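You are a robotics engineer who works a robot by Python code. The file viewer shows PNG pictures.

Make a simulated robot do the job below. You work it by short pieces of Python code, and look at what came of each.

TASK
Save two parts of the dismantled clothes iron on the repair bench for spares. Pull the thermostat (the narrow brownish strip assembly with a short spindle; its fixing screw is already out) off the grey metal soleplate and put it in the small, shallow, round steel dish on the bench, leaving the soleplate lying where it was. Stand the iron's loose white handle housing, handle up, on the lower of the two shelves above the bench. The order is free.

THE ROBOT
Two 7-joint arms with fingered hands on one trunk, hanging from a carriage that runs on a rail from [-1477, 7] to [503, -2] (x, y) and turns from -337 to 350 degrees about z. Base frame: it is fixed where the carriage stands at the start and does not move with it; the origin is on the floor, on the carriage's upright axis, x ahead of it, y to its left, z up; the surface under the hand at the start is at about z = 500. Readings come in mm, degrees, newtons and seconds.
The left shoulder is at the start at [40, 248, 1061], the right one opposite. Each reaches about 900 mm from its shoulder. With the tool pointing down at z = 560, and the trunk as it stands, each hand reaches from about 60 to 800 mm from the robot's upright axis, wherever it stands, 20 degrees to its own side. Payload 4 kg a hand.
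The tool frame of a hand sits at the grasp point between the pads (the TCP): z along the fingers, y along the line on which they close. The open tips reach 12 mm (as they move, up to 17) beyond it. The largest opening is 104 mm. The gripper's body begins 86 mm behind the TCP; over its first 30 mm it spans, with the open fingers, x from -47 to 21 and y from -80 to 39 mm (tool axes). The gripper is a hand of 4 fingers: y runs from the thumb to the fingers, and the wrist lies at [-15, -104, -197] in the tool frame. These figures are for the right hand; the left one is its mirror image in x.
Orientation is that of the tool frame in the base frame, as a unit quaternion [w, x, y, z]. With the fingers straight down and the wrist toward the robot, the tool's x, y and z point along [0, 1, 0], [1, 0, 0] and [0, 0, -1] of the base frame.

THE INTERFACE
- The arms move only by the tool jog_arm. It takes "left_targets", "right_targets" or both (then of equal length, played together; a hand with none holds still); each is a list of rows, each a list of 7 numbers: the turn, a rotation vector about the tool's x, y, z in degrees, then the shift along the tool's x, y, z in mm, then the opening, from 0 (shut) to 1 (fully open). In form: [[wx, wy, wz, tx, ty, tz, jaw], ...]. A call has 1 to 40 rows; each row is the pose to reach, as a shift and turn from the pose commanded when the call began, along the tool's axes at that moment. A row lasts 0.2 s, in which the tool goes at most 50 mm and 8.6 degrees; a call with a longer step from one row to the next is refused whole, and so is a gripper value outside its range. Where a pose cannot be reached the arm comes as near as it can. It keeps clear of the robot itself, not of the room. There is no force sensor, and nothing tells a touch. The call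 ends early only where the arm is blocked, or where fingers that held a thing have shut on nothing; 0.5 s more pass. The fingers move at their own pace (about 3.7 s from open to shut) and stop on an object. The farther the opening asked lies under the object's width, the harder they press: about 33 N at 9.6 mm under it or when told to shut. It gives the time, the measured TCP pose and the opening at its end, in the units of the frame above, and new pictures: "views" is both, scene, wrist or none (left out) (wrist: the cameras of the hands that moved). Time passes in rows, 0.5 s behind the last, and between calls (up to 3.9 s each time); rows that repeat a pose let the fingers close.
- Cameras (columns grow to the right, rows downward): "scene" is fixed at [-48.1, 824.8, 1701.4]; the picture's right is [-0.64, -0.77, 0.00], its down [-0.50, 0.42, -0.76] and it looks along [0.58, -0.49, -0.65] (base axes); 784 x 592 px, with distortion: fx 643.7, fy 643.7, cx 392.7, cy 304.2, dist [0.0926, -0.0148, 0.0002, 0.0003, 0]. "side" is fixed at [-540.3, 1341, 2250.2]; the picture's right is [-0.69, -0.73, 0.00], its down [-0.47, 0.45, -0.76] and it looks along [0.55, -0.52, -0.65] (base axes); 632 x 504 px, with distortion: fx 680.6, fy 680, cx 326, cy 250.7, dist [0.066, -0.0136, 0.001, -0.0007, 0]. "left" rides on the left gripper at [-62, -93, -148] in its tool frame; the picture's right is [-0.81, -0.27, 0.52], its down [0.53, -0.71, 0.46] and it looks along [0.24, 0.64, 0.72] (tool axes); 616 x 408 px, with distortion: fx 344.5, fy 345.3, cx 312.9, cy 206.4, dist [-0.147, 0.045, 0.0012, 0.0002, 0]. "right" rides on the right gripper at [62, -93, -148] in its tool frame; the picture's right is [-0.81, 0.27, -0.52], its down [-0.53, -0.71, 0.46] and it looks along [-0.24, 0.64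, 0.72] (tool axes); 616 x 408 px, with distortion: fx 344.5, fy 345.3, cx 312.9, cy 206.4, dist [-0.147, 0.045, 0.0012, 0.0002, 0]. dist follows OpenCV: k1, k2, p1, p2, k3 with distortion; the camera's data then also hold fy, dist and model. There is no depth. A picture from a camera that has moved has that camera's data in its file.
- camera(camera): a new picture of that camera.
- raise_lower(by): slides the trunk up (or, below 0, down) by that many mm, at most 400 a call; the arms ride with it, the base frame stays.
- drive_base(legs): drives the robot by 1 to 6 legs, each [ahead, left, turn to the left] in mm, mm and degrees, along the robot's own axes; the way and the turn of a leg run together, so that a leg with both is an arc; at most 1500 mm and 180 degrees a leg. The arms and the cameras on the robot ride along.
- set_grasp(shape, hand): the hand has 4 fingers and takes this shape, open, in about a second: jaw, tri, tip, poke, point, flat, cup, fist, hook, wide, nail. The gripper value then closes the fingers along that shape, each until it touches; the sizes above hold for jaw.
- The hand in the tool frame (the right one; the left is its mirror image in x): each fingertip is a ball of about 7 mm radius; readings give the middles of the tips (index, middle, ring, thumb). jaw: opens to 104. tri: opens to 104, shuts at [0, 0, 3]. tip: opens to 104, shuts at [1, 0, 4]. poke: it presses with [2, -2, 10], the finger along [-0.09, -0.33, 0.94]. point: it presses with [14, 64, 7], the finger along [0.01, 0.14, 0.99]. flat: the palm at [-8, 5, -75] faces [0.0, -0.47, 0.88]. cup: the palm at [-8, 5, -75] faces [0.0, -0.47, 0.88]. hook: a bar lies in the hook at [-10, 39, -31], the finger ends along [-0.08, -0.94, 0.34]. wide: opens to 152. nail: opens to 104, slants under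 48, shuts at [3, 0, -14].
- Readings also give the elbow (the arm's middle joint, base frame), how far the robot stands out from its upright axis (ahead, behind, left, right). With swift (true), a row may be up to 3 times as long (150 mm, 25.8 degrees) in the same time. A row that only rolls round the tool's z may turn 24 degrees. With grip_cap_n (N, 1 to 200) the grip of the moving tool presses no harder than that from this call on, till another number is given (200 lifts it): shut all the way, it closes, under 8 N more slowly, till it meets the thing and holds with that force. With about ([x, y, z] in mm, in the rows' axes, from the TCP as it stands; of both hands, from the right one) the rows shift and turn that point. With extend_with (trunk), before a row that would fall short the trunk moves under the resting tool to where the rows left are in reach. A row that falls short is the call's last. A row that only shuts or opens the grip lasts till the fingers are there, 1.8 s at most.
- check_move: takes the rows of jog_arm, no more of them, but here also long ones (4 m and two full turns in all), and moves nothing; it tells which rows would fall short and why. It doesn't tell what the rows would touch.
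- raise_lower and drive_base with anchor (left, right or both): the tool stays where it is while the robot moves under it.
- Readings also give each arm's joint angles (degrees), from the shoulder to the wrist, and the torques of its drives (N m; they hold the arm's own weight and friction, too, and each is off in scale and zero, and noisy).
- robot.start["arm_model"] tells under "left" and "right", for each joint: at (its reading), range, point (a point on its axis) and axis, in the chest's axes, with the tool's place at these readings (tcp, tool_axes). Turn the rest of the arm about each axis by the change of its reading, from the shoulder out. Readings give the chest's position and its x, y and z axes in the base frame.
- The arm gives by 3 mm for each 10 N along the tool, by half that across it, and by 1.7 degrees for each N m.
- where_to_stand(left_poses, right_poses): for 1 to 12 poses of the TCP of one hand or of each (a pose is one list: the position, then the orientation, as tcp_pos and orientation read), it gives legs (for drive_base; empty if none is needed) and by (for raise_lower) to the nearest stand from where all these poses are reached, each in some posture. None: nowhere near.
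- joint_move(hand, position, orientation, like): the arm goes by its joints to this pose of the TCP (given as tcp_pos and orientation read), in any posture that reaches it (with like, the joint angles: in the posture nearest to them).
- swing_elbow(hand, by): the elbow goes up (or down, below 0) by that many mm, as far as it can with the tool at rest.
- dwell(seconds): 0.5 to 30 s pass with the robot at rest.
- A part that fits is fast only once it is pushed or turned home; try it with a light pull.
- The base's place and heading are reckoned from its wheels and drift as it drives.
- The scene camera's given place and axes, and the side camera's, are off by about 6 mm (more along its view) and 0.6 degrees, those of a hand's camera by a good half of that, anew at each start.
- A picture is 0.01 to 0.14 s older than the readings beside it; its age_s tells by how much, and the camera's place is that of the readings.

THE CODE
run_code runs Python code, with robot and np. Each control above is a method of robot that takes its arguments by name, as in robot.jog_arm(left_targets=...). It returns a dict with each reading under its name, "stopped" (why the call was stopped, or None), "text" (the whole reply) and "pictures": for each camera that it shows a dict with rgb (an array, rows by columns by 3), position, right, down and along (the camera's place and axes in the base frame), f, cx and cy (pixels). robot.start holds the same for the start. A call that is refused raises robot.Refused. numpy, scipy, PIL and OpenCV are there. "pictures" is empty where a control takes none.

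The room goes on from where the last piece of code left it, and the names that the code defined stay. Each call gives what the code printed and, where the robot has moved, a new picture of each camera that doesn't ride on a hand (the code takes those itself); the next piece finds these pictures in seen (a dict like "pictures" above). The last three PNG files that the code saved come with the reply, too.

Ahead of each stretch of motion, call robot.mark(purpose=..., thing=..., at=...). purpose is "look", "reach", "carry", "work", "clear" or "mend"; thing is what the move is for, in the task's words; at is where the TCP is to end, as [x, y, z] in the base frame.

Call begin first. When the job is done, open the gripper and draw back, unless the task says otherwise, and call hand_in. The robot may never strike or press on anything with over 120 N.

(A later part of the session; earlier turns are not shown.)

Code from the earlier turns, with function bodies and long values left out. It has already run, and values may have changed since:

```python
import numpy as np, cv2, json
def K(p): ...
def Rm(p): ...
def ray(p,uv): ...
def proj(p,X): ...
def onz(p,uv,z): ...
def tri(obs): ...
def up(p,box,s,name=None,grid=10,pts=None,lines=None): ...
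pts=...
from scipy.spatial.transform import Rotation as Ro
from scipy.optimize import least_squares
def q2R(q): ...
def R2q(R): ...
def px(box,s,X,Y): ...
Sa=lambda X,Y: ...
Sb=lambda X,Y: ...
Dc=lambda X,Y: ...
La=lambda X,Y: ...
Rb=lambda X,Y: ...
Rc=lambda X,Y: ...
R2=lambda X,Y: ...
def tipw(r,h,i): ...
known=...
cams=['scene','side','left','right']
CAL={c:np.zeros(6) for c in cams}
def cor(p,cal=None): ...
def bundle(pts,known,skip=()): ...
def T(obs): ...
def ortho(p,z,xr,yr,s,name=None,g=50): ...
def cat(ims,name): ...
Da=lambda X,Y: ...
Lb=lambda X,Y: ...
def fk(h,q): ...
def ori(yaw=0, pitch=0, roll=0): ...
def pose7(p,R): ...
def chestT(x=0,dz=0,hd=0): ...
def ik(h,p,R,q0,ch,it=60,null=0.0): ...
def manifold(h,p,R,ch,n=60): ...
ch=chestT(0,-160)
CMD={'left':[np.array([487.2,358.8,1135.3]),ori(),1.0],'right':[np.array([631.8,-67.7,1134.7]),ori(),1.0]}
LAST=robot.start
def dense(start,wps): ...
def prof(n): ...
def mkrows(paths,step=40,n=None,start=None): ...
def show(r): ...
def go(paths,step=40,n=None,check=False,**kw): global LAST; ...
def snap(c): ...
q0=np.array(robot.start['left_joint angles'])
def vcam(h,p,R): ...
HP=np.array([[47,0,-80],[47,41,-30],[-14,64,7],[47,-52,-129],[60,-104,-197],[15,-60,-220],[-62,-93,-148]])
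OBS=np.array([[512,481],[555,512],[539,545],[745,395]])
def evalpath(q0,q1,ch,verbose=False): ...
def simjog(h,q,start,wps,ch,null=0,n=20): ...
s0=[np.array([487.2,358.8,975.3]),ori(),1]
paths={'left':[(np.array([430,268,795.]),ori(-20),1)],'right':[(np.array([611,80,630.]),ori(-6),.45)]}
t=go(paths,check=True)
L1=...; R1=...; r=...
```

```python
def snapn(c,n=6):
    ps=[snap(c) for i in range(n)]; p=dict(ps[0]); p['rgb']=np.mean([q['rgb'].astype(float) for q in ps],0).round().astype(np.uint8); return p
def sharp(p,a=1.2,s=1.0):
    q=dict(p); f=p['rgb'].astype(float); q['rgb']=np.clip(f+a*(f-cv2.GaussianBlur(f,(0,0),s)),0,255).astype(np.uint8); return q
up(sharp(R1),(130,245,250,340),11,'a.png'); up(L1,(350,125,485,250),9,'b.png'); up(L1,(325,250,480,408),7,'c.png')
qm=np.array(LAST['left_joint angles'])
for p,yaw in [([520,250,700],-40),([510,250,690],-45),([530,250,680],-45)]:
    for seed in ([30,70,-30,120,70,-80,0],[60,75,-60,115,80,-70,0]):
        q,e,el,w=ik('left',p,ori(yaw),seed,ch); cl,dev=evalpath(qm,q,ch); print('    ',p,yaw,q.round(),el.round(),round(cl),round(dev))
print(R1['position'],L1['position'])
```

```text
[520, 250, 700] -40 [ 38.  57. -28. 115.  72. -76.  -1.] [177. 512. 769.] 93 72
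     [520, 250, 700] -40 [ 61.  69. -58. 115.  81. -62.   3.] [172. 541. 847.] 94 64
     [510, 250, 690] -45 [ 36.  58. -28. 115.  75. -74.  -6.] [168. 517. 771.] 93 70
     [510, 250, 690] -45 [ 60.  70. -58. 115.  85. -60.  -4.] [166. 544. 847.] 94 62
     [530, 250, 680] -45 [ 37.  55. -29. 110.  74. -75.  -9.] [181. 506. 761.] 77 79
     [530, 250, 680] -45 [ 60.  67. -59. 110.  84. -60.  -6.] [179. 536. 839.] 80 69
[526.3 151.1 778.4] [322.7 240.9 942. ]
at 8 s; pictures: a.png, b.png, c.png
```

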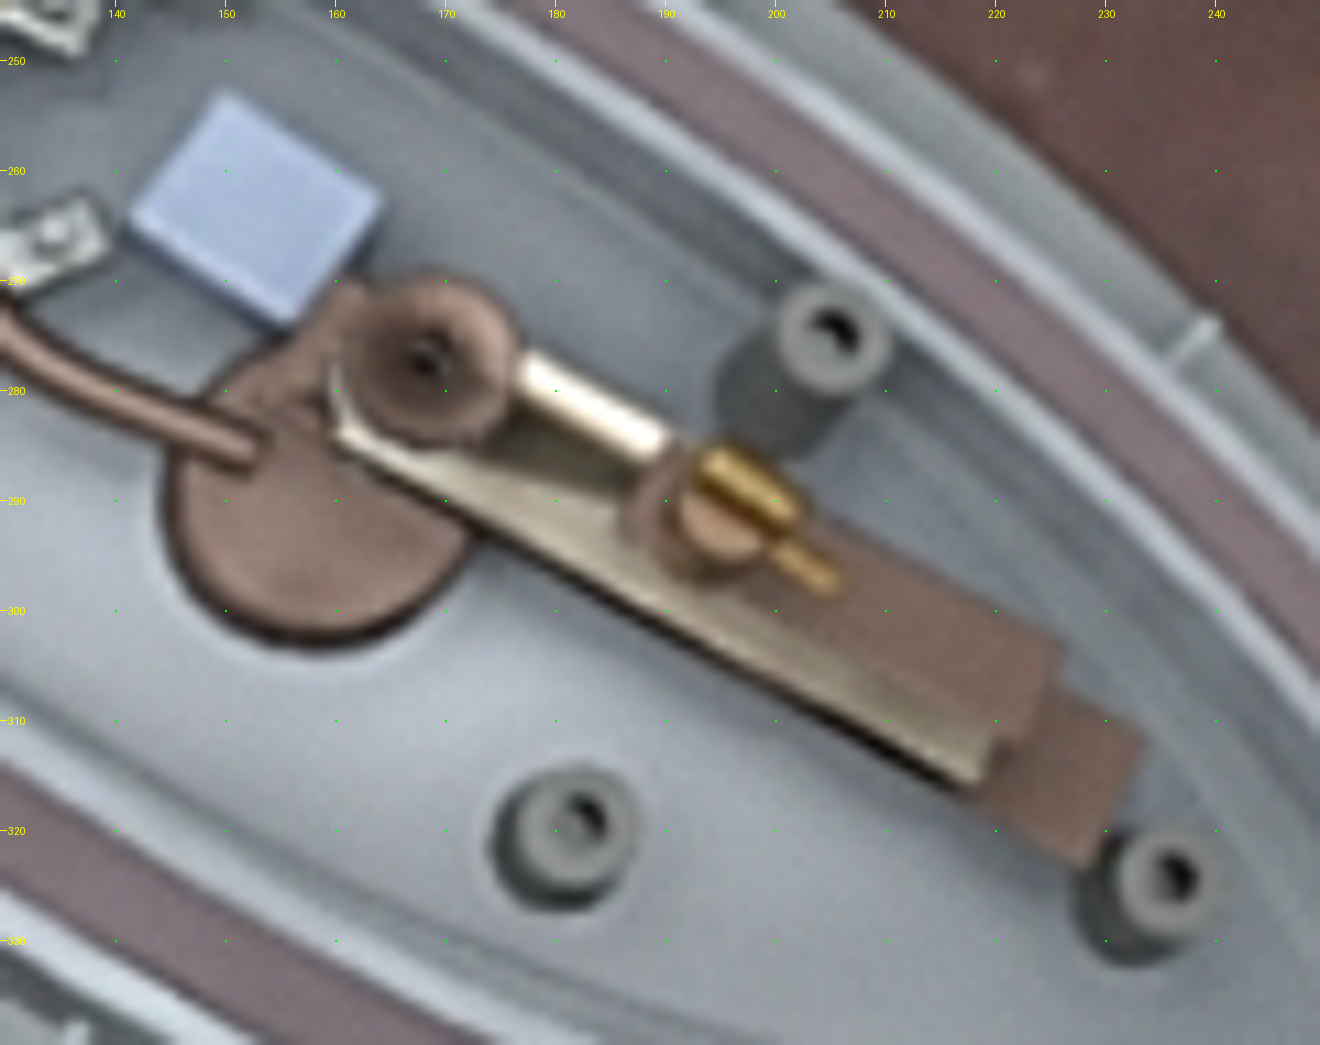

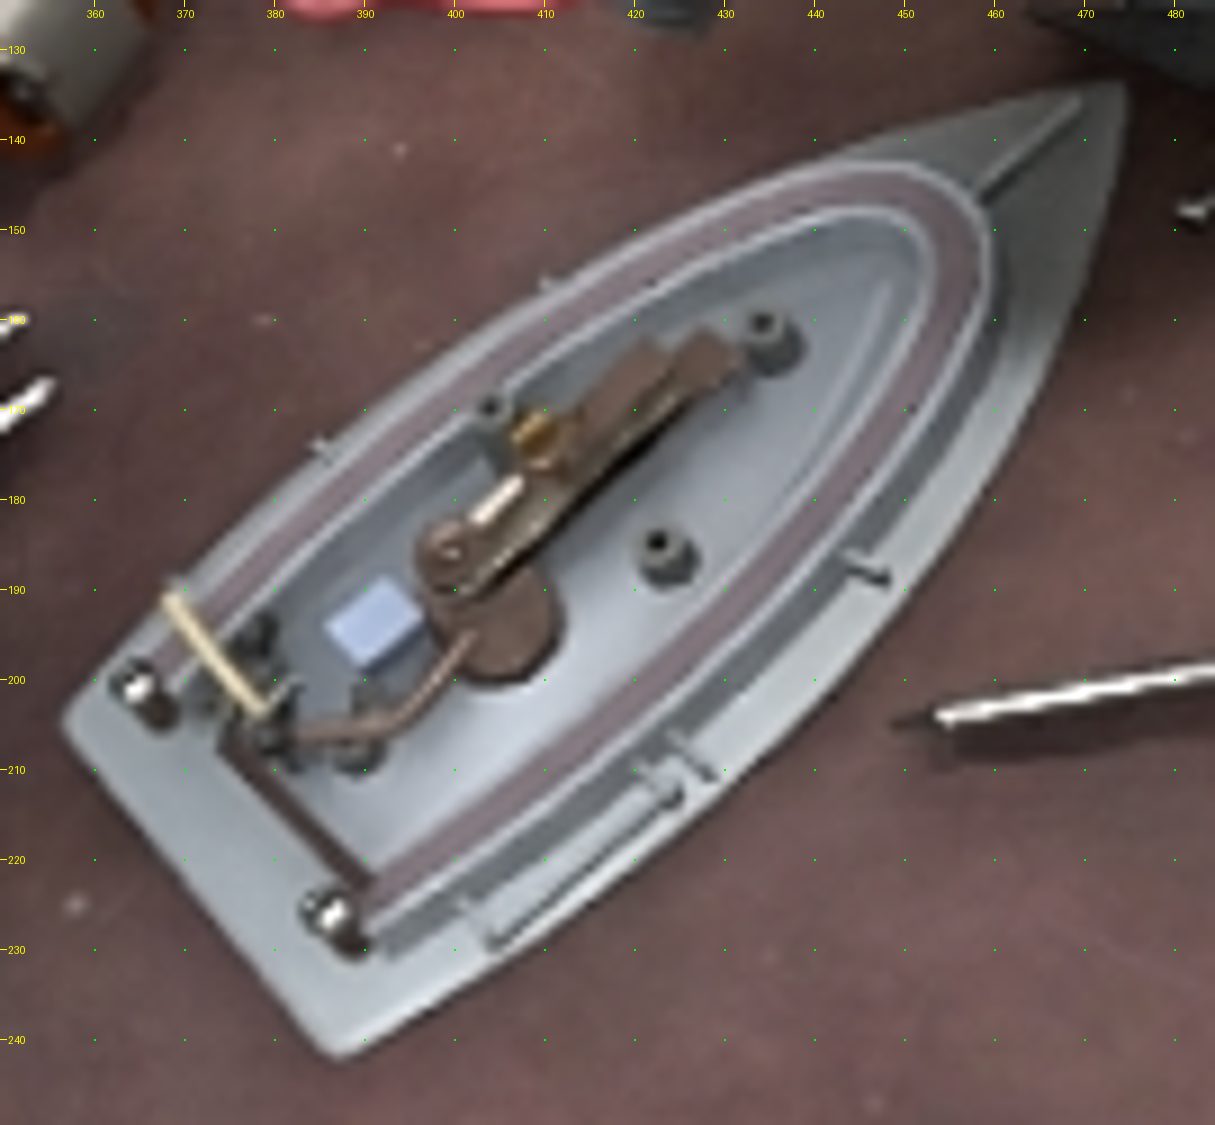

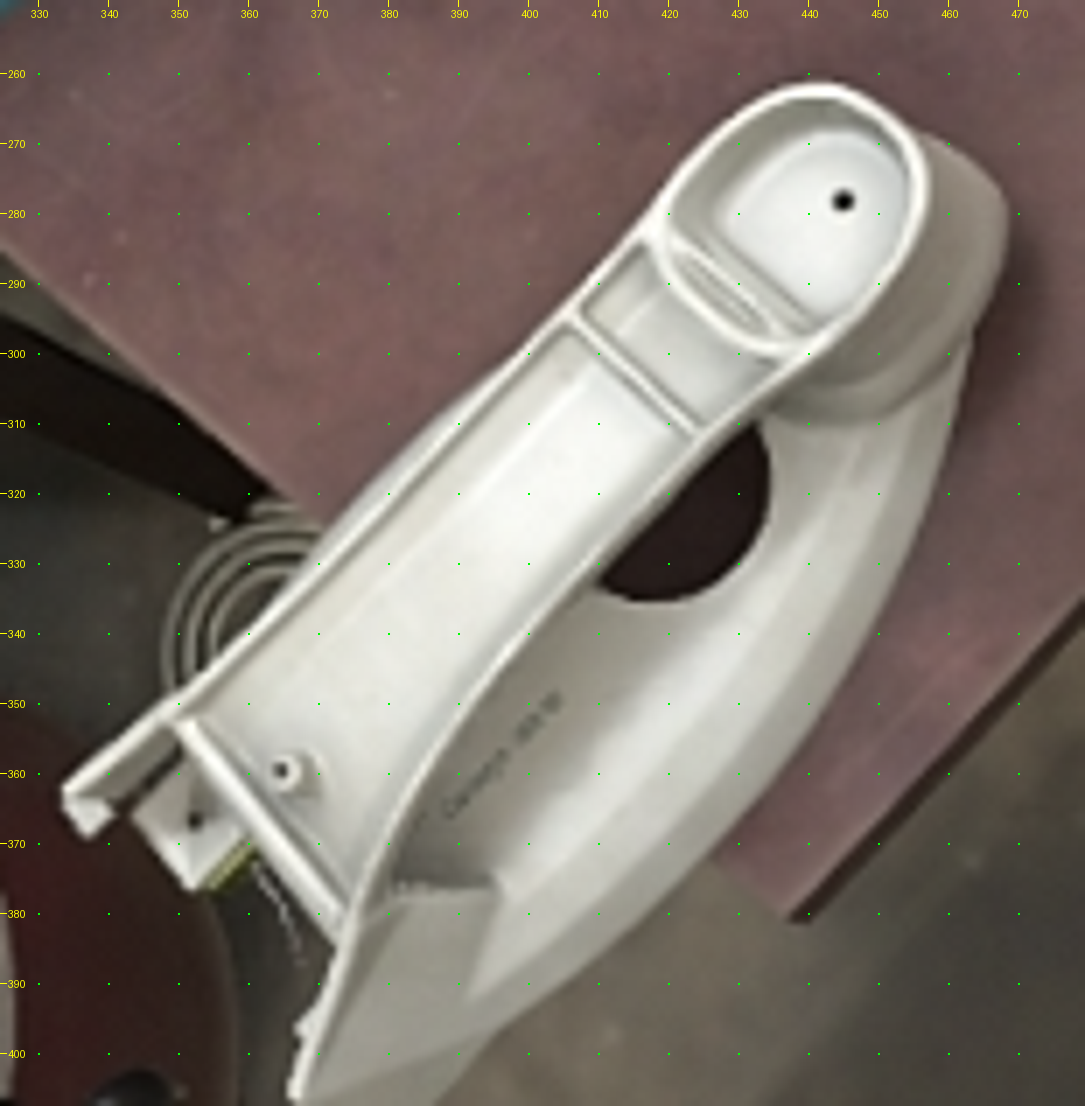

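```python
p=np.array([510,272,690.]); Rt=ori(-40)
q,e,el,w=ik('left',p,Rt,[35,70,-35,120,70,-80,0],ch); print(q,evalpath(qm,q,ch,True))
robot.mark(purpose='reach',thing='soleplate',at=[588,231,540])
r=robot.joint_move(hand='left',position=p.tolist(),orientation=R2q(Rt),like=q.tolist()); CMD['left']=[p,Rt,1]; LAST=r; show(r)
L2=snap('left')
up(L2,(0,0,616,408),2,'a.png',grid=0)
u=proj(cor(L2),[612,125,515])[0].astype(int); print(u)
up(L2,(u[0]-65,u[1]-60,u[0]+65,u[1]+70),9,'b.png')
```

```text
[431. 268. 796.] wrist [337. 317. 993.] elbow [ 79. 557. 999.] [ 0.  0. -1.] 181
[438. 286. 794.] wrist [342. 336. 989.] elbow [ 72. 563. 980.] [ 0.01 -0.01 -1.  ] 161
[445. 302. 789.] wrist [347. 353. 984.] elbow [ 68. 568. 961.] [ 0.02 -0.01 -1.  ] 143
[451. 315. 782.] wrist [353. 367. 977.] elbow [ 67. 571. 941.] [ 0.02 -0.02 -1.  ] 129
[457. 325. 774.] wrist [359. 379. 968.] elbow [ 68. 572. 921.] [ 0.02 -0.03 -1.  ] 117
[463. 330. 764.] wrist [366. 388. 958.] elbow [ 71. 573. 901.] [ 0.02 -0.03 -1.  ] 109
[469. 332. 753.] wrist [374. 393. 947.] elbow [ 77. 571. 882.] [ 0.02 -0.04 -1.  ] 105
[475. 331. 742.] wrist [383. 395. 935.] elbow [ 85. 569. 863.] [ 0.01 -0.04 -1.  ] 105
[482. 325. 730.] wrist [393. 393. 924.] elbow [ 95. 565. 846.] [ 0.01 -0.04 -1.  ] 98
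[489. 316. 719.] wrist [404. 388. 913.] elbow [107. 559. 830.] [ 0.   -0.04 -1.  ] 92
[496. 304. 708.] wrist [416. 379. 904.] elbow [121. 552. 816.] [ 0.   -0.03 -1.  ] 90
[503. 289. 699.] wrist [428. 367. 895.] elbow [136. 544. 804.] [-0.   -0.02 -1.  ] 92
[510. 272. 690.] wrist [440. 351. 887.] elbow [153. 534. 794.] [ 0.  0. -1.] 99
[ 36.744  64.371 -30.271 115.508  76.56  -69.701  -2.407] (np.float64(90.26472776335802), np.float64(62.96309167180342))
stopped: None t 10.1
left [510.2, 272.2, 689.4] err [ 0.2  0.2 -0.6] [0.2 0.2 0.2] open 0.0 q [36.2, 63.9, -29.4, 115.6, 76.2, -70.5, -2.2] elbow [155.1, 532.5, 793.0] 
    tips [[-14.7, 62.5, -0.2], [10.4, -7.6, -57.0], [25.0, -10.5, -63.4], [-17.4, 29.7, -27.3]] tau [8.28, 8.26, 8.77, 1.98, -0.24, 1.19, 0.02]
right [612.8, 79.6, 630.9] err [ 1.8 -0.4  0.9] [-0.2  0.1 -0. ] open 45.3 q [81.7, 4.9, -90.8, 75.3, -134.2, 79.4, -98.7] elbow [364.8, -242.5, 856.1] 
    tips [[0.1, 29.5, 4.0], [-8.9, -4.0, -46.7], [-24.7, -7.1, -54.9], [-1.0, -31.6, 2.3]] tau [19.73, -0.28, 11.63, 0.11, -0.49, -0.17, 0.07]
[0.4, -0.3, 901.2] [-1.9, -0.1, 0.3]
[381 176]
at 10 s; pictures: scene, side, a.png, b.png
```

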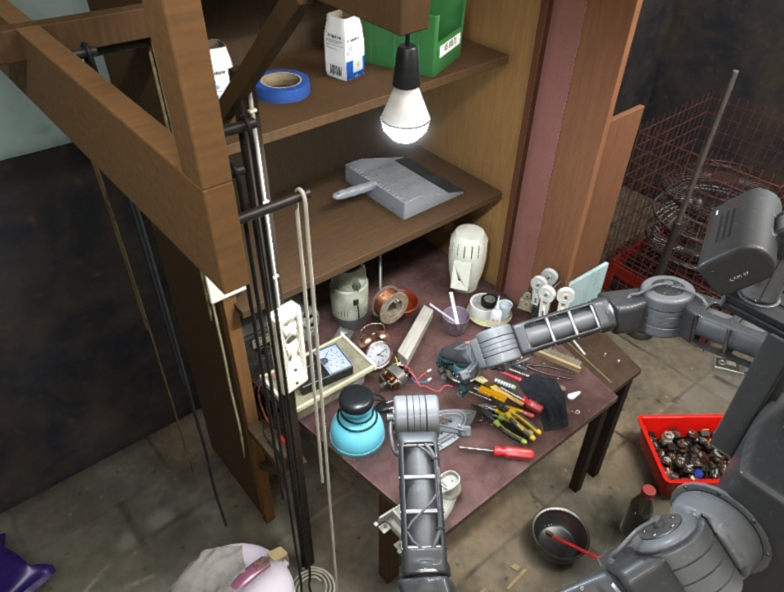

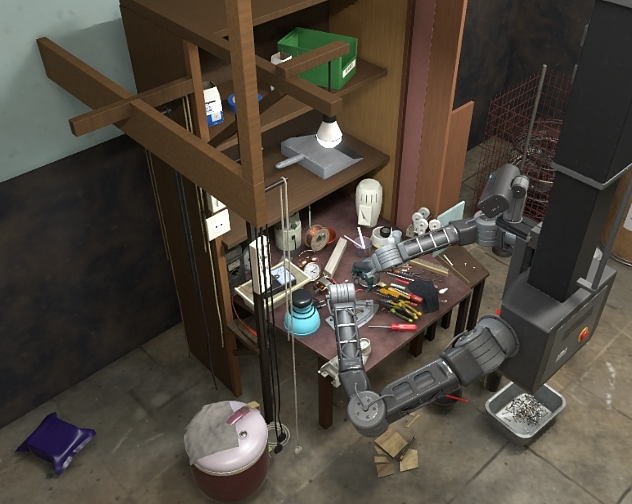

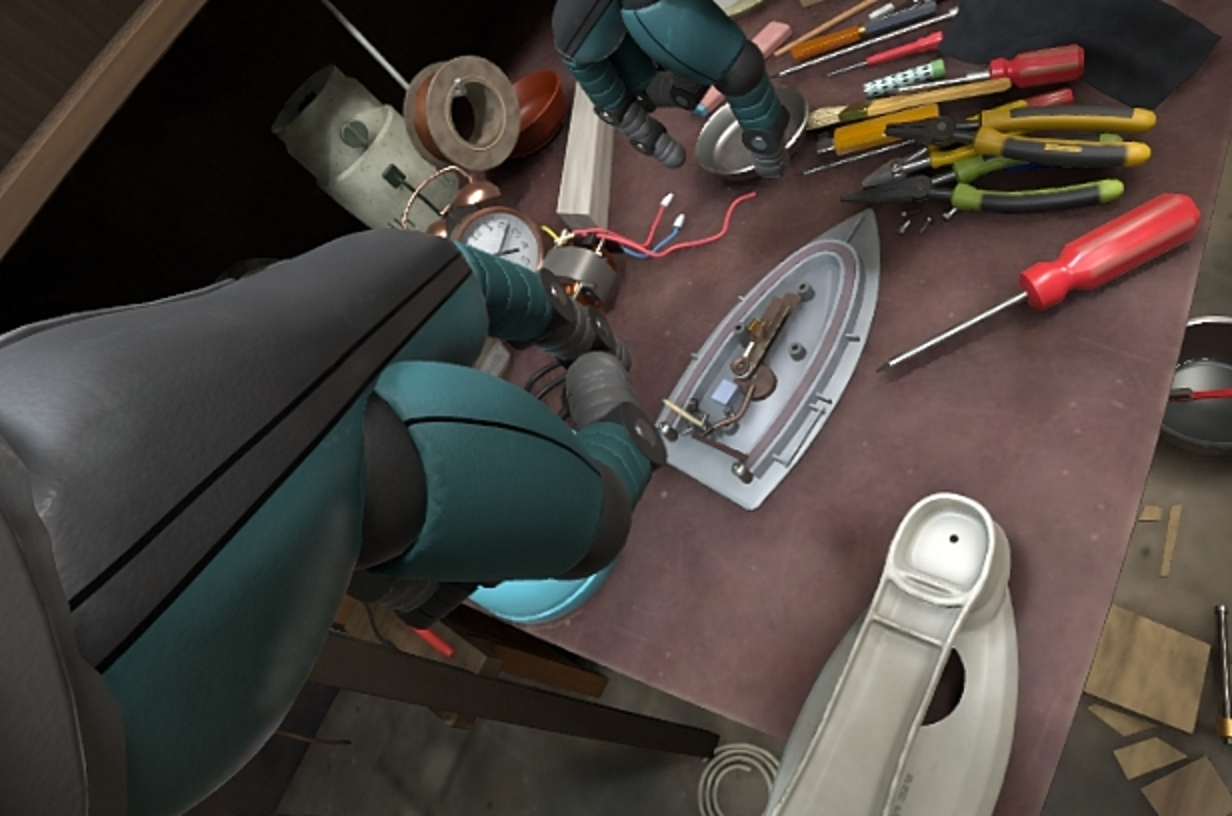

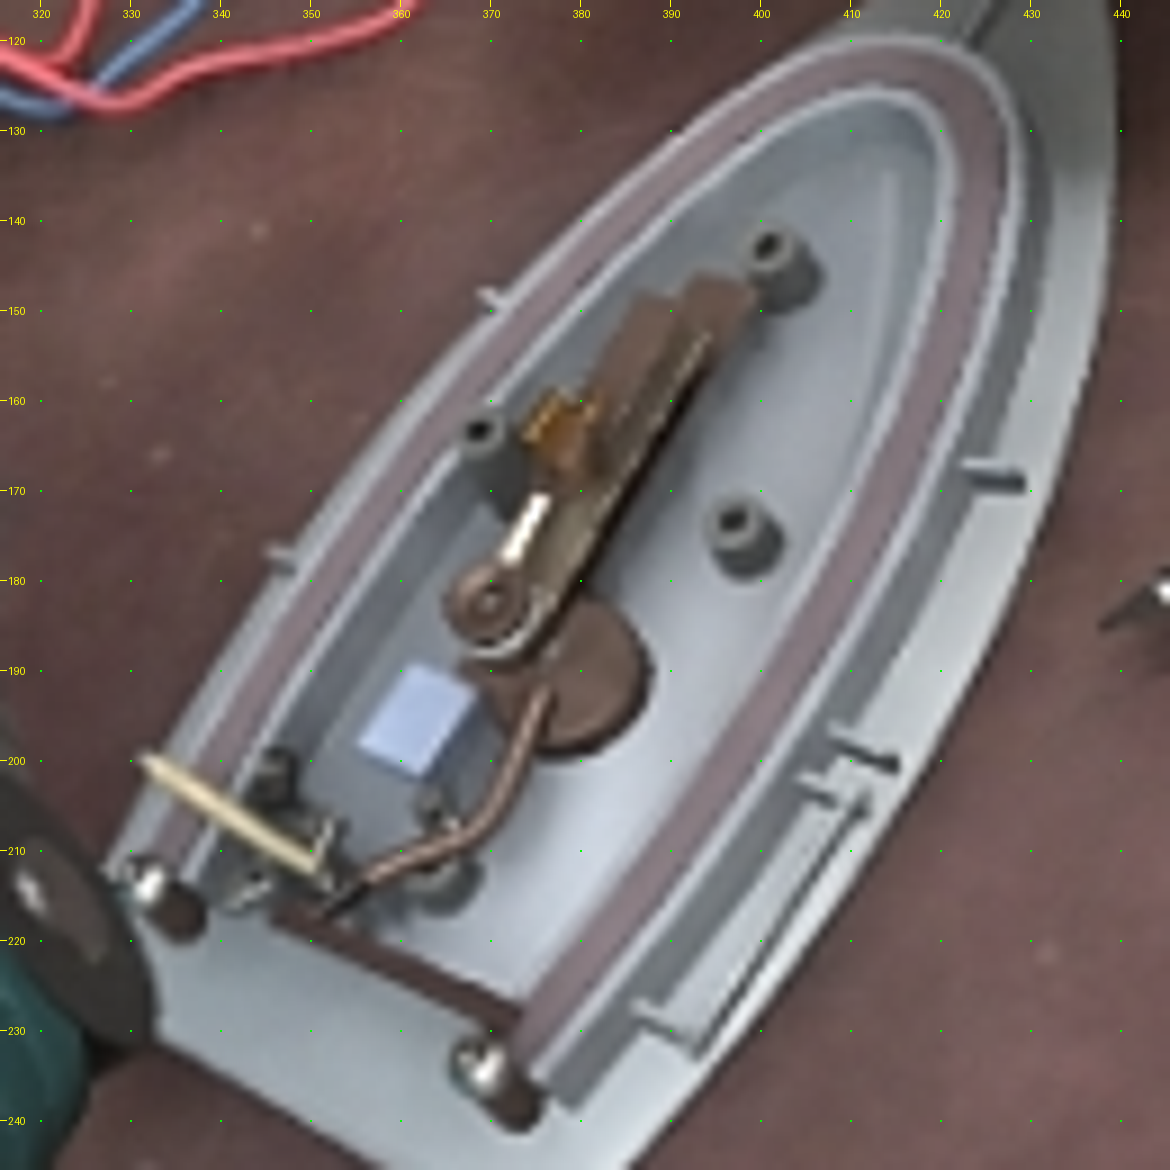

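```python
r1=lambda X,Y:(R1,px((130,245),11,X,Y)); r1f=lambda X,Y:(R1,px((0,0),2,X,Y)); r1c=lambda X,Y:(R1,px((80,220),5.5,X,Y))
l1=lambda X,Y:(L1,px((350,125),9,X,Y)); l1h=lambda X,Y:(L1,px((325,250),7,X,Y)); l1f=lambda X,Y:(L1,px((0,0),2,X,Y))
l2=lambda X,Y:(L2,px((316,116),9,X,Y)); l2f=lambda X,Y:(L2,px((0,0),2,X,Y))
add={'square':[r1(256,207),l1(373,622),l2(417,718)],
'boss1':[r1(830,334),l1(491,408),l2(480,432)],'boss2':[r1(580,821),l1(658,542),l2(734,520)],'boss3':[r1(1170,881),l1(764,322),l2(768,248)],
'term1':[r1f(260,433),l1(136,684),l2(146,882)],'term2':[r1f(151,552),l1(328,911),l2(482,1065)],
'spot':[r1f(163,430),l1(76,903)],'drill':[r1f(293,777),l1(892,724),l2(1100,630)],
'wire1':[l1f(795,199),l2f(667,200)],'wire2':[l1f(796,225),l2f(680,220)],'wireend':[l2f(755,194)],
'knob':[r1f(791,18),l1f(545,74),l2f(355,135)],'sw':[r1f(738,73),l1f(572,113),l2f(394,177)],'clock':[r1f(603,203),l1f(643,213)],
'tray1':[r1f(598,55),l1f(553,202)],'pin1':[r1f(431,342),l1f(706,320)],
'hole':[l1h(843,201),l2f(954,538)],'hpin':[l1h(282,770)],'corner':[l1h(791,916)],
'hstepfar':[l1h(570,314),l2f(869,613)],'hstepnear':[l1h(702,436),l2f(946,645)],'hcrossfar':[l1h(182,711)],'hcrossnear':[l1h(351,930)],
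'tip':[l1(1124,83),l2f(872,209)],'heelnear':[r1f(93,573),l1(338,1058),l2f(752,510)],
}
for k,v in add.items(): pts[k]=pts[k]+v
new={'stackc':[r1(433,352),l1(447,548),l2(483,600)],
'spintop':[r1(748,485),l1(534,428),l2(543,417)],
'whiteA':[r1(522,368),l1(477,519),l2(509,557)],'whiteB':[r1(668,443),l1(519,480),l2(540,496)],
'upEndFar':[r1(1063,642),l1(648,338),l2(640,290)],'upEndNear':[r1(1020,742),l1(678,362),l2(682,305)],
'loEndFar':[r1(1146,736),l1(704,326),l2(697,268)],'loEndNear':[r1(1085,872),l1(747,362),l2(760,291)],
'midEndNear':[r1(972,785),l1(690,385),l2(712,338)],'midStart':[r1(340,435),l1(462,598),l2(520,652)],
'discc':[r1(322,490),l1(497,616),l2(570,670)],'wireroot':[r1(255,452),l1(470,635),l2(543,690)],
'ribNear1':[r1c(594,778),l1(848,562),l2(963,466)],'ribNear2':[r1c(313,652),l1(670,736),l2(832,731)],'ribNear3':[r1c(42,460),l1(463,905),l2(636,1008)],
'hfront':[l1h(885,110),l2f(962,496)],
}
def bundle(pts,known,skip=()):
    names=[k for k in pts if k not in skip]
    pics={}
    for i,k in enumerate(names):
        for p,uv in pts[k]: pics.setdefault(id(p),[p,[],[]]); pics[id(p)][1].append(i); pics[id(p)][2].append(uv)
    hp=[v[0] for v in pics.values() if v[0]['cam'] in('left','right')]; n0=24+6*len(hp)
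    x0=np.concatenate([np.concatenate([CAL[c] for c in cams])]+[p.get('e',np.zeros(6)) for p in hp]+[T(pts[k])[0] for k in names])
    def f(x):
        cal={c:x[6*i:6*i+6] for i,c in enumerate(cams)}; X=x[n0:].reshape(-1,3); r=[]
        for c in cams:
            s=1 if c in('scene','side') else .55
            r.append(cal[c]/(s*np.array([.45,.45,.45,4,4,7])))
        for j,p in enumerate(hp): p['e']=x[24+6*j:30+6*j].copy(); r.append(p['e']/np.array([.1,.1,.1,.7,.7,.7]))
        for p,ii,uv in pics.values(): r.append(((proj(cor(p,cal),X[ii])-np.array(uv))/.5).ravel())
        for Xk,o in known:
            for p,uv in o: r.append((proj(cor(p,cal),Xk)[0]-uv)/(1.2 if p['cam'] in('scene','side') else 2))
        return np.concatenate(r)
    s=least_squares(f,x0,loss='soft_l1',f_scale=2,max_nfev=30); f(s.x)
    for i,c in enumerate(cams): CAL[c]=s.x[6*i:6*i+6]
    print(CAL,s.cost)
def cor(p,cal=None):
    e=(cal or CAL)[p['cam']]+p.get('e',0); R=Rm(p); Rn=Ro.from_rotvec(np.radians(e[:3])).as_matrix().T@R
    q=dict(p); q['position']=np.array(p['position'])+R.T@e[3:]; q['right'],q['down'],q['along']=Rn; return q
known.append((tipw(LAST,'right',0),[r1f(636,467),l2f(672,155)]))
bundle(pts,known,skip=('spindle','end','end2','dish','bulb','stack','disc','shelfLb'))
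for k in add: print(k,*T(pts[k]))
for k,v in new.items(): print(k,*T(v))
for X,o in known[-1:]:
    for p,uv in o: print(X,p['cam'],proj(cor(p),X)[0]-uv)
```

```text
{'scene': array([-0.01 ,  0.543, -0.599,  3.067, -2.423,  3.52 ]), 'side': array([-0.046,  0.11 ,  0.183,  0.866,  0.538, -2.972]), 'left': array([0.226, 0.009, 0.118, 0.806, 1.966, 6.998]), 'right': array([ 0.131, -0.016,  0.174,  1.683, -1.492, -2.187])} 62.31339283525414
square [627.  153.8 514.1] [[-0.2, 0.1], [0.1, 0.1], [-0.1, 0.1], [0.2, 0.0], [0.0, -0.2], [0.0, -0.2], [-0.1, -0.1]]
boss1 [633.4 114.1 519.5] [[0.0, -0.2], [-0.0, 0.1], [0.2, -0.2], [-0.2, -0.1], [0.0, 0.2], [0.1, 0.4]]
boss2 [597.1 116.  510.7] [[-0.1, 0.2], [0.2, -0.1], [-0.0, 0.1], [0.1, -0.2], [0.2, 0.1], [0.1, 0.0], [0.1, 0.3]]
boss3 [607.8  75.8 513.8] [[-0.0, -0.0], [0.1, 0.1], [0.1, 0.1], [-0.1, -0.4], [-0.1, -0.0], [0.1, -0.1]]
term1 [653.2 186.2 516.4] [[0.0, -0.1], [-0.2, -0.1], [-0.0, -0.0], [0.2, 0.1], [0.2, 0.0], [0.1, -0.0]]
term2 [594.3 196.8 516.6] [[0.1, -0.2], [-0.0, -0.0], [-0.2, -0.1], [-0.2, 0.8], [0.1, 0.0], [-0.0, 0.1]]
spot [644.5 221.  500. ] [[0.0, 0.1], [0.0, 0.0], [-0.1, -0.1], [0.2, 0.1], [0.4, -0.5], [-0.1, -0.0]]
drill [544.  121.2 511.8] [[-0.2, -0.0], [-0.1, 0.2], [-1.0, 0.1], [0.4, 1.4], [0.3, -0.1], [0.8, -0.9]]
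wire1 [761.3   1.8 504.1] [[0.3, 0.1], [0.1, 0.1], [0.1, -0.1], [-0.1, -0.1], [-0.5, 0.5], [0.4, -0.0]]
wire2 [738.1  23.  504.3] [[0.3, -0.2], [-0.2, 0.3], [0.1, -0.0], [-0.2, -0.1], [0.4, -0.3], [-0.3, 0.8]]
wireend [685.5  -7.2 502.1] [[0.3, 0.3], [0.2, -0.4], [-0.1, 0.2], [0.1, 0.0], [-0.0, -0.4]]
knob [1008.3   44.7  646.9] [[-0.0, 0.1], [0.1, 0.1], [-0.1, 0.0], [0.1, -0.1], [0.3, 0.1], [-0.3, -0.2]]
sw [1005.4   49.   596.6] [[0.0, 0.5], [-0.0, 0.1], [0.1, -0.2], [-0.3, -0.0], [0.3, 0.1], [0.0, 0.3], [0.1, -0.6]]
clock [850.7  96.8 551.9] [[0.6, -0.2], [-0.1, 0.5], [-0.1, -0.3], [-0.2, 0.1], [-0.5, -0.8], [0.2, 0.0]]
tray1 [948.6 137.3 574.7] [[-0.1, -0.1], [-0.2, -0.0], [0.1, 0.5], [-0.1, -0.1], [0.2, 0.7], [-0.2, -0.4]]
pin1 [735.  142.7 513.6] [[0.2, 0.1], [0.1, 0.0], [0.3, -0.3], [0.2, 0.2], [0.0, 0.0], [-0.6, -0.0]]
hole [471.9 204.7 540.8] [[0.1, 0.2], [0.0, 0.2], [-0.0, -0.1], [-0.0, -0.4], [-0.2, -0.1]]
hpin [473.2 335.5 547.1] [[-0.6, -0.3], [0.2, -0.1], [-0.0, -0.1], [0.9, 0.6]]
corner [412.6 298.4 498.3] [[0.1, -0.2], [0.1, 0.1], [0.1, 0.0], [-0.5, 0.0]]
hstepfar [488.2 248.4 557.1] [[-0.1, 0.1], [0.4, 0.4], [-0.5, -0.8], [-0.3, 0.1]]
hstepnear [457.8 248.7 552.5] [[-0.3, -0.5], [0.1, -0.3], [0.9, 0.7], [-0.2, 0.7]]
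hcrossfar [495.4 344.1 544.6] [[-0.0, -0.5], [0.8, 0.4], [-0.2, -0.1], [-0.5, 0.3]]
hcrossnear [450.6 343.9 542.5] [[0.1, 0.9], [-0.3, 0.0], [0.0, -0.1], [0.2, -1.4]]
tip [592.1   4.1 501.9] [[0.2, -0.2], [-0.1, -0.1], [0.2, 0.1], [-0.0, 0.1]]
heelnear [583.8 212.5 501.9] [[0.2, 0.2], [-0.2, -0.3], [-0.4, -0.1], [-0.5, 0.4], [0.3, -0.1], [0.9, -0.1]]
stackc [619.7 138.8 522. ] [[0.1, -0.1], [-0.0, 0.1], [0.1, -0.1]]
spintop [616.2 116.8 531.6] [[0.1, 0.2], [-0.3, -0.1], [0.3, 0.2]]
whiteA [620.7 131.9 520.4] [[0.7, 1.6], [-0.4, 0.1], [-0.5, 0.2]]
whiteB [621.4 121.2 517.8] [[0.1, 0.5], [-0.1, -0.3], [-0.0, 0.3]]
upEndFar [617.8  90.6 522.1] [[0.1, 0.5], [-0.2, -0.3], [0.1, 0.4]]
upEndNear [610.6  91.5 521.6] [[-0.2, -0.3], [-0.2, -0.3], [0.5, 0.2]]
loEndFar [616.7  80.8 513.6] [[-0.1, 0.2], [-0.1, -0.4], [0.1, 0.3]]
loEndNear [606.6  82.  512.2] [[-0.5, -0.5], [0.0, -0.4], [0.4, 0.2]]
midEndNear [608.   92.7 517. ] [[-0.1, -0.4], [0.1, 0.2], [0.1, -0.2]]
midStart [614.  142.7 517.1] [[-0.5, -1.2], [0.4, -0.1], [0.4, -0.2]]
discc [611.3 141.  510.3] [[0.2, 0.4], [0.0, 0.2], [-0.4, -0.1]]
wireroot [610.8 146.5 514.1] [[-0.1, 0.2], [0.0, -0.2], [-0.1, 0.2]]
ribNear1 [571.1 101.2 507.4] [[-0.5, -0.5], [-0.0, -0.5], [0.5, 0.3]]
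ribNear2 [573.3 141.1 508.9] [[-0.1, -0.1], [0.1, -0.1], [0.0, 0.0]]
ribNear3 [583.  181.8 507.1] [[0.1, 0.1], [-0.3, -0.3], [0.4, 0.3]]
hfront [471.3 190.6 554. ] [[0.1, 0.0], [-0.0, -0.1]]
[642.142  76.599 626.864] right [ 0.497 -0.956]
[642.142  76.599 626.864] left [-0.872 -0.193]
at 10 s; pictures: none, as the robot has not moved
```

```python
cat([ortho(R1,513,(560,680),(70,220),5.5,g=10),ortho(L2,513,(560,680),(70,220),5.5,g=10)],'a.png')
cat([ortho(R1,505,(560,680),(70,220),5.5,g=10),ortho(L2,505,(560,680),(70,220),5.5,g=10)],'b.png')
RL=ori(-65,10); tipL=np.array([-14.7,62.5,-0.2])
holdL=np.array([605,175,512])-RL@tipL; print(holdL, holdL+RL@[15,-104,-197], holdL+RL@[-62,-93,-148],holdL+RL@[47,-10,-60],holdL+RL@[47,40,-50])
RR=ori(-7.5); gR=np.array([619.5,137.5,523])
go({'left':[(holdL+[-8,14,70],RL,1),(holdL,RL,1),(holdL-[0,0,5],RL,1)],'right':[(gR+[0,-10,60],RR,.25),(gR+[0,0,30],RR,.25),(gR,RR,.25)]},check=True)
```

```text
[592.325 236.965 500.95 ] [548.178 367.132 676.898] [486.566 317.061 630.552] [626.356 275.196 558.302] [647.9   228.995 557.136]
10 every row is in reach
left fingertips at the last pose, as now bent (base frame): [[606.0, 175.0, 507.0], [594.0, 256.0, 551.0], [606.0, 266.0, 556.0], [587.0, 207.0, 528.0]]
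right fingertips at the last pose, as now bent (base frame): [[650.0, 133.0, 519.0], [615.0, 129.0, 570.0], [610.0, 113.0, 578.0], [590.0, 141.0, 520.0]]
at 10 s; pictures: scene, side, a.png, b.png
```

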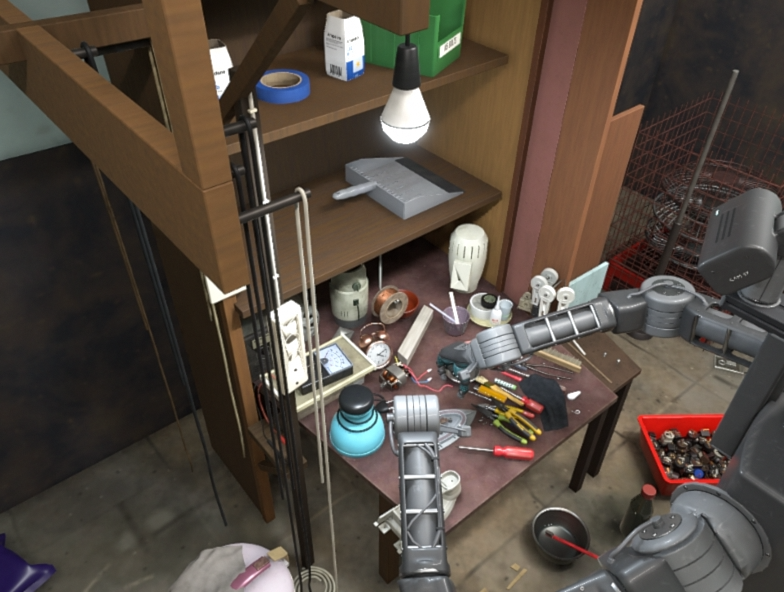

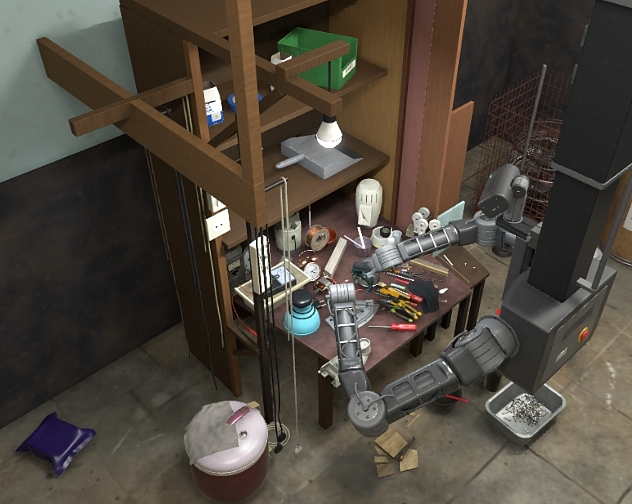

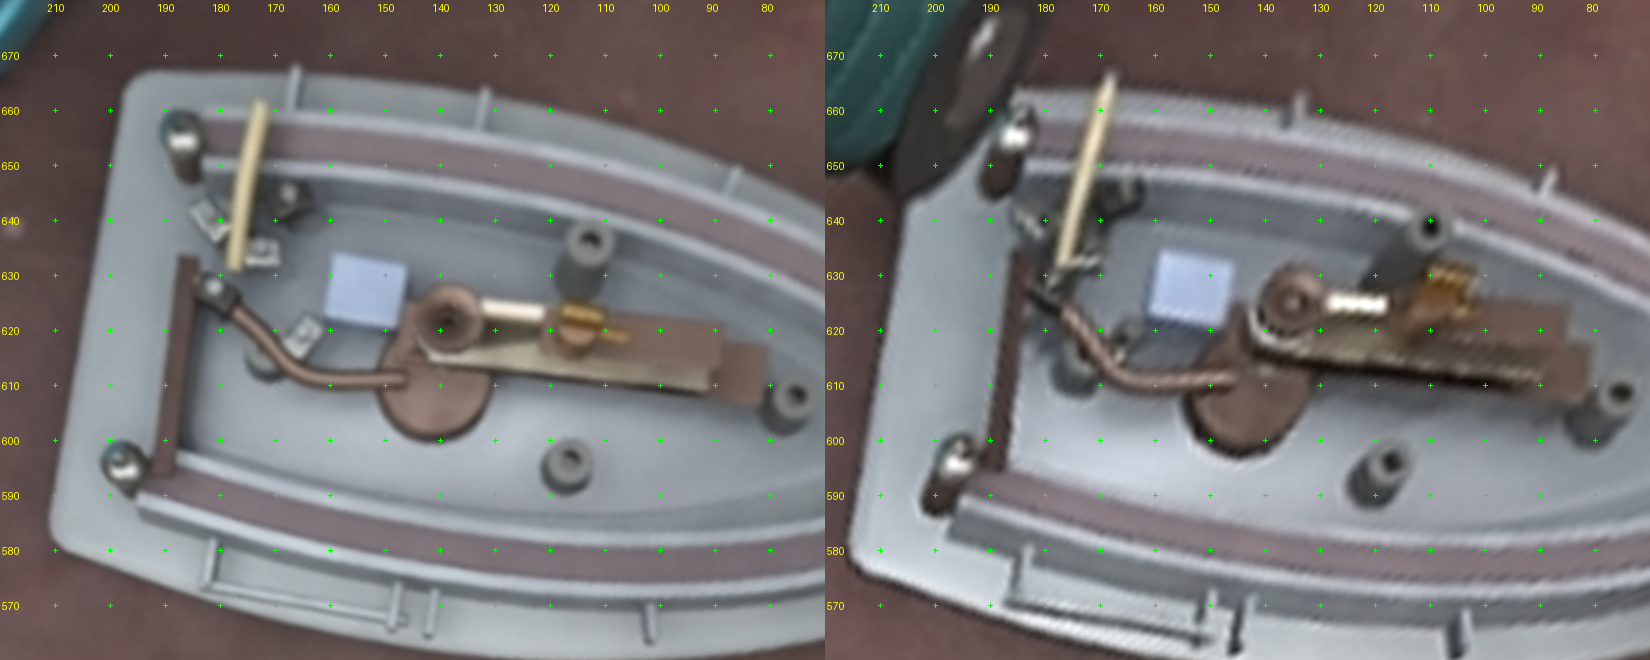

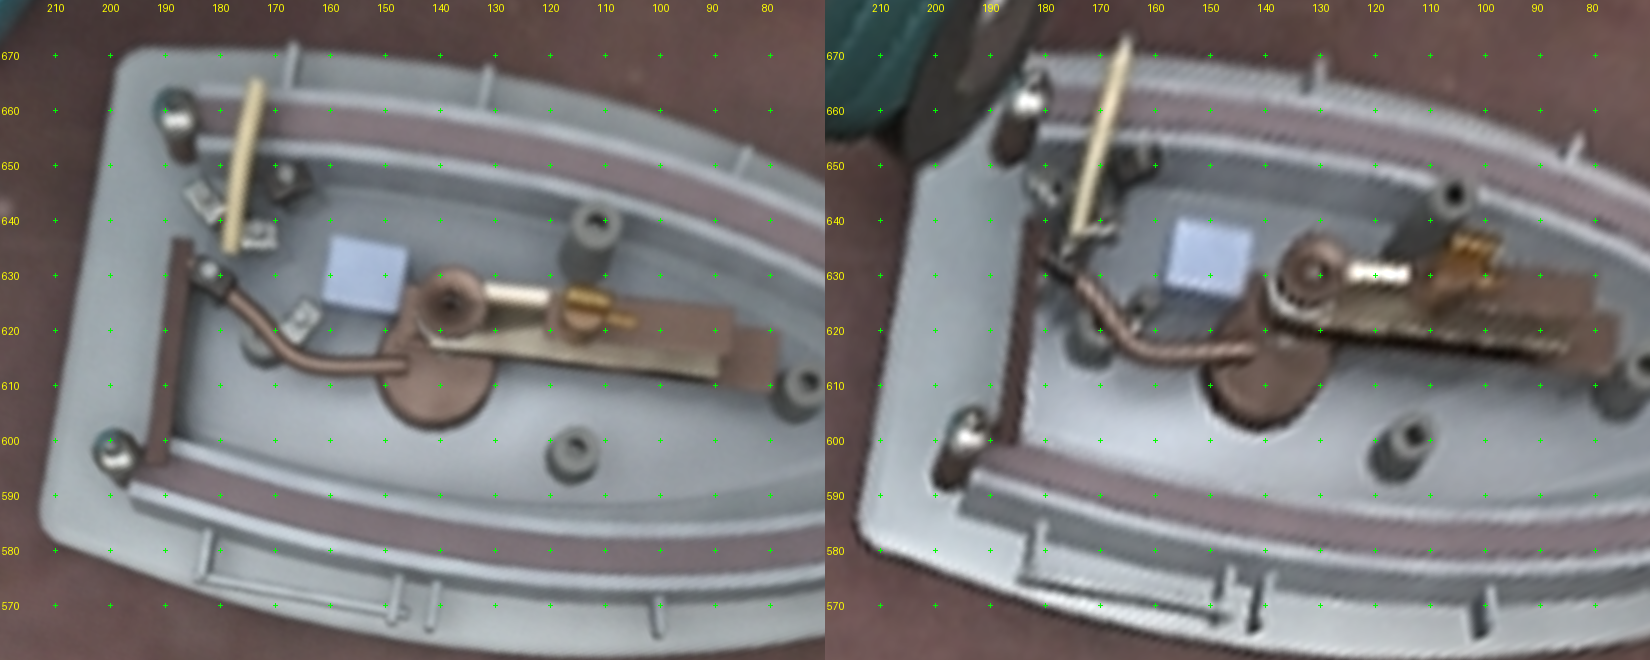

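```python
holdL=np.array([603.5,177,511])-RL@tipL
gR=np.array([619.5,137.8,523])
robot.mark(purpose='reach',thing='soleplate and thermostat',at=gR.tolist())
r=go({'left':[(holdL+[-12,8,70],ori(-61,9),1),(holdL+[0,0,20],RL,1)],'right':[(gR+[-1,-14,62],RR,.23),(gR+[-1,0,24],RR,.21)]},step=30)
R2_=snap('right'); L3=snap('left')
up(R2_,(0,0,616,408),2,'a.png',grid=0); up(L3,(0,0,616,408),2,'b.png',grid=0)
tp=[tipw(r,'right',0),tipw(r,'right',3),tipw(r,'left',0)]; print(tp)
ref=[T(pts[k])[0] for k in('boss1','boss2','boss3','square','term2')]+[T(new['stackc'])[0]]
up(cor(R2_),(90,170,370,360),4.5,'c.png',pts=tp+ref)
```

```text
stopped: None t 12.4
left [589.2, 238.4, 519.2] err [-1.6 -0.6 -0.8] [-0.1 -0.1  0. ] open 0.0 q [34.0, 41.8, -34.9, 79.5, 88.4, -61.7, -56.9] elbow [202.6, 452.1, 705.2] 
    tips [[-14.7, 62.5, -0.2], [10.4, -7.6, -57.0], [25.0, -10.5, -63.4], [-17.4, 29.7, -27.3]] tau [10.59, 8.05, 7.7, 4.25, 0.34, 0.73, 0.01]
right [617.0, 137.9, 546.7] err [-1.5  0.1 -0.3] [0.1 0.1 0.3] open 23.3 q [75.0, -9.5, -95.8, 54.2, -137.7, 70.8, -97.1] elbow [342.8, -164.7, 815.7] 
    tips [[-0.4, 17.7, 4.4], [-8.9, -4.0, -46.7], [-24.7, -7.1, -54.9], [0.6, -18.4, 2.8]] tau [18.72, -2.16, 9.5, 0.63, -0.6, -0.23, 0.05]
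[0.2, -0.4, 901.2] [-1.9, -0.1, 0.3]
[array([634.504, 135.286, 542.273]), array([598.818, 140.811, 543.928]), array([601.892, 176.458, 530.358])]
at 12 s; pictures: scene, side, a.png, b.png, c.png
```

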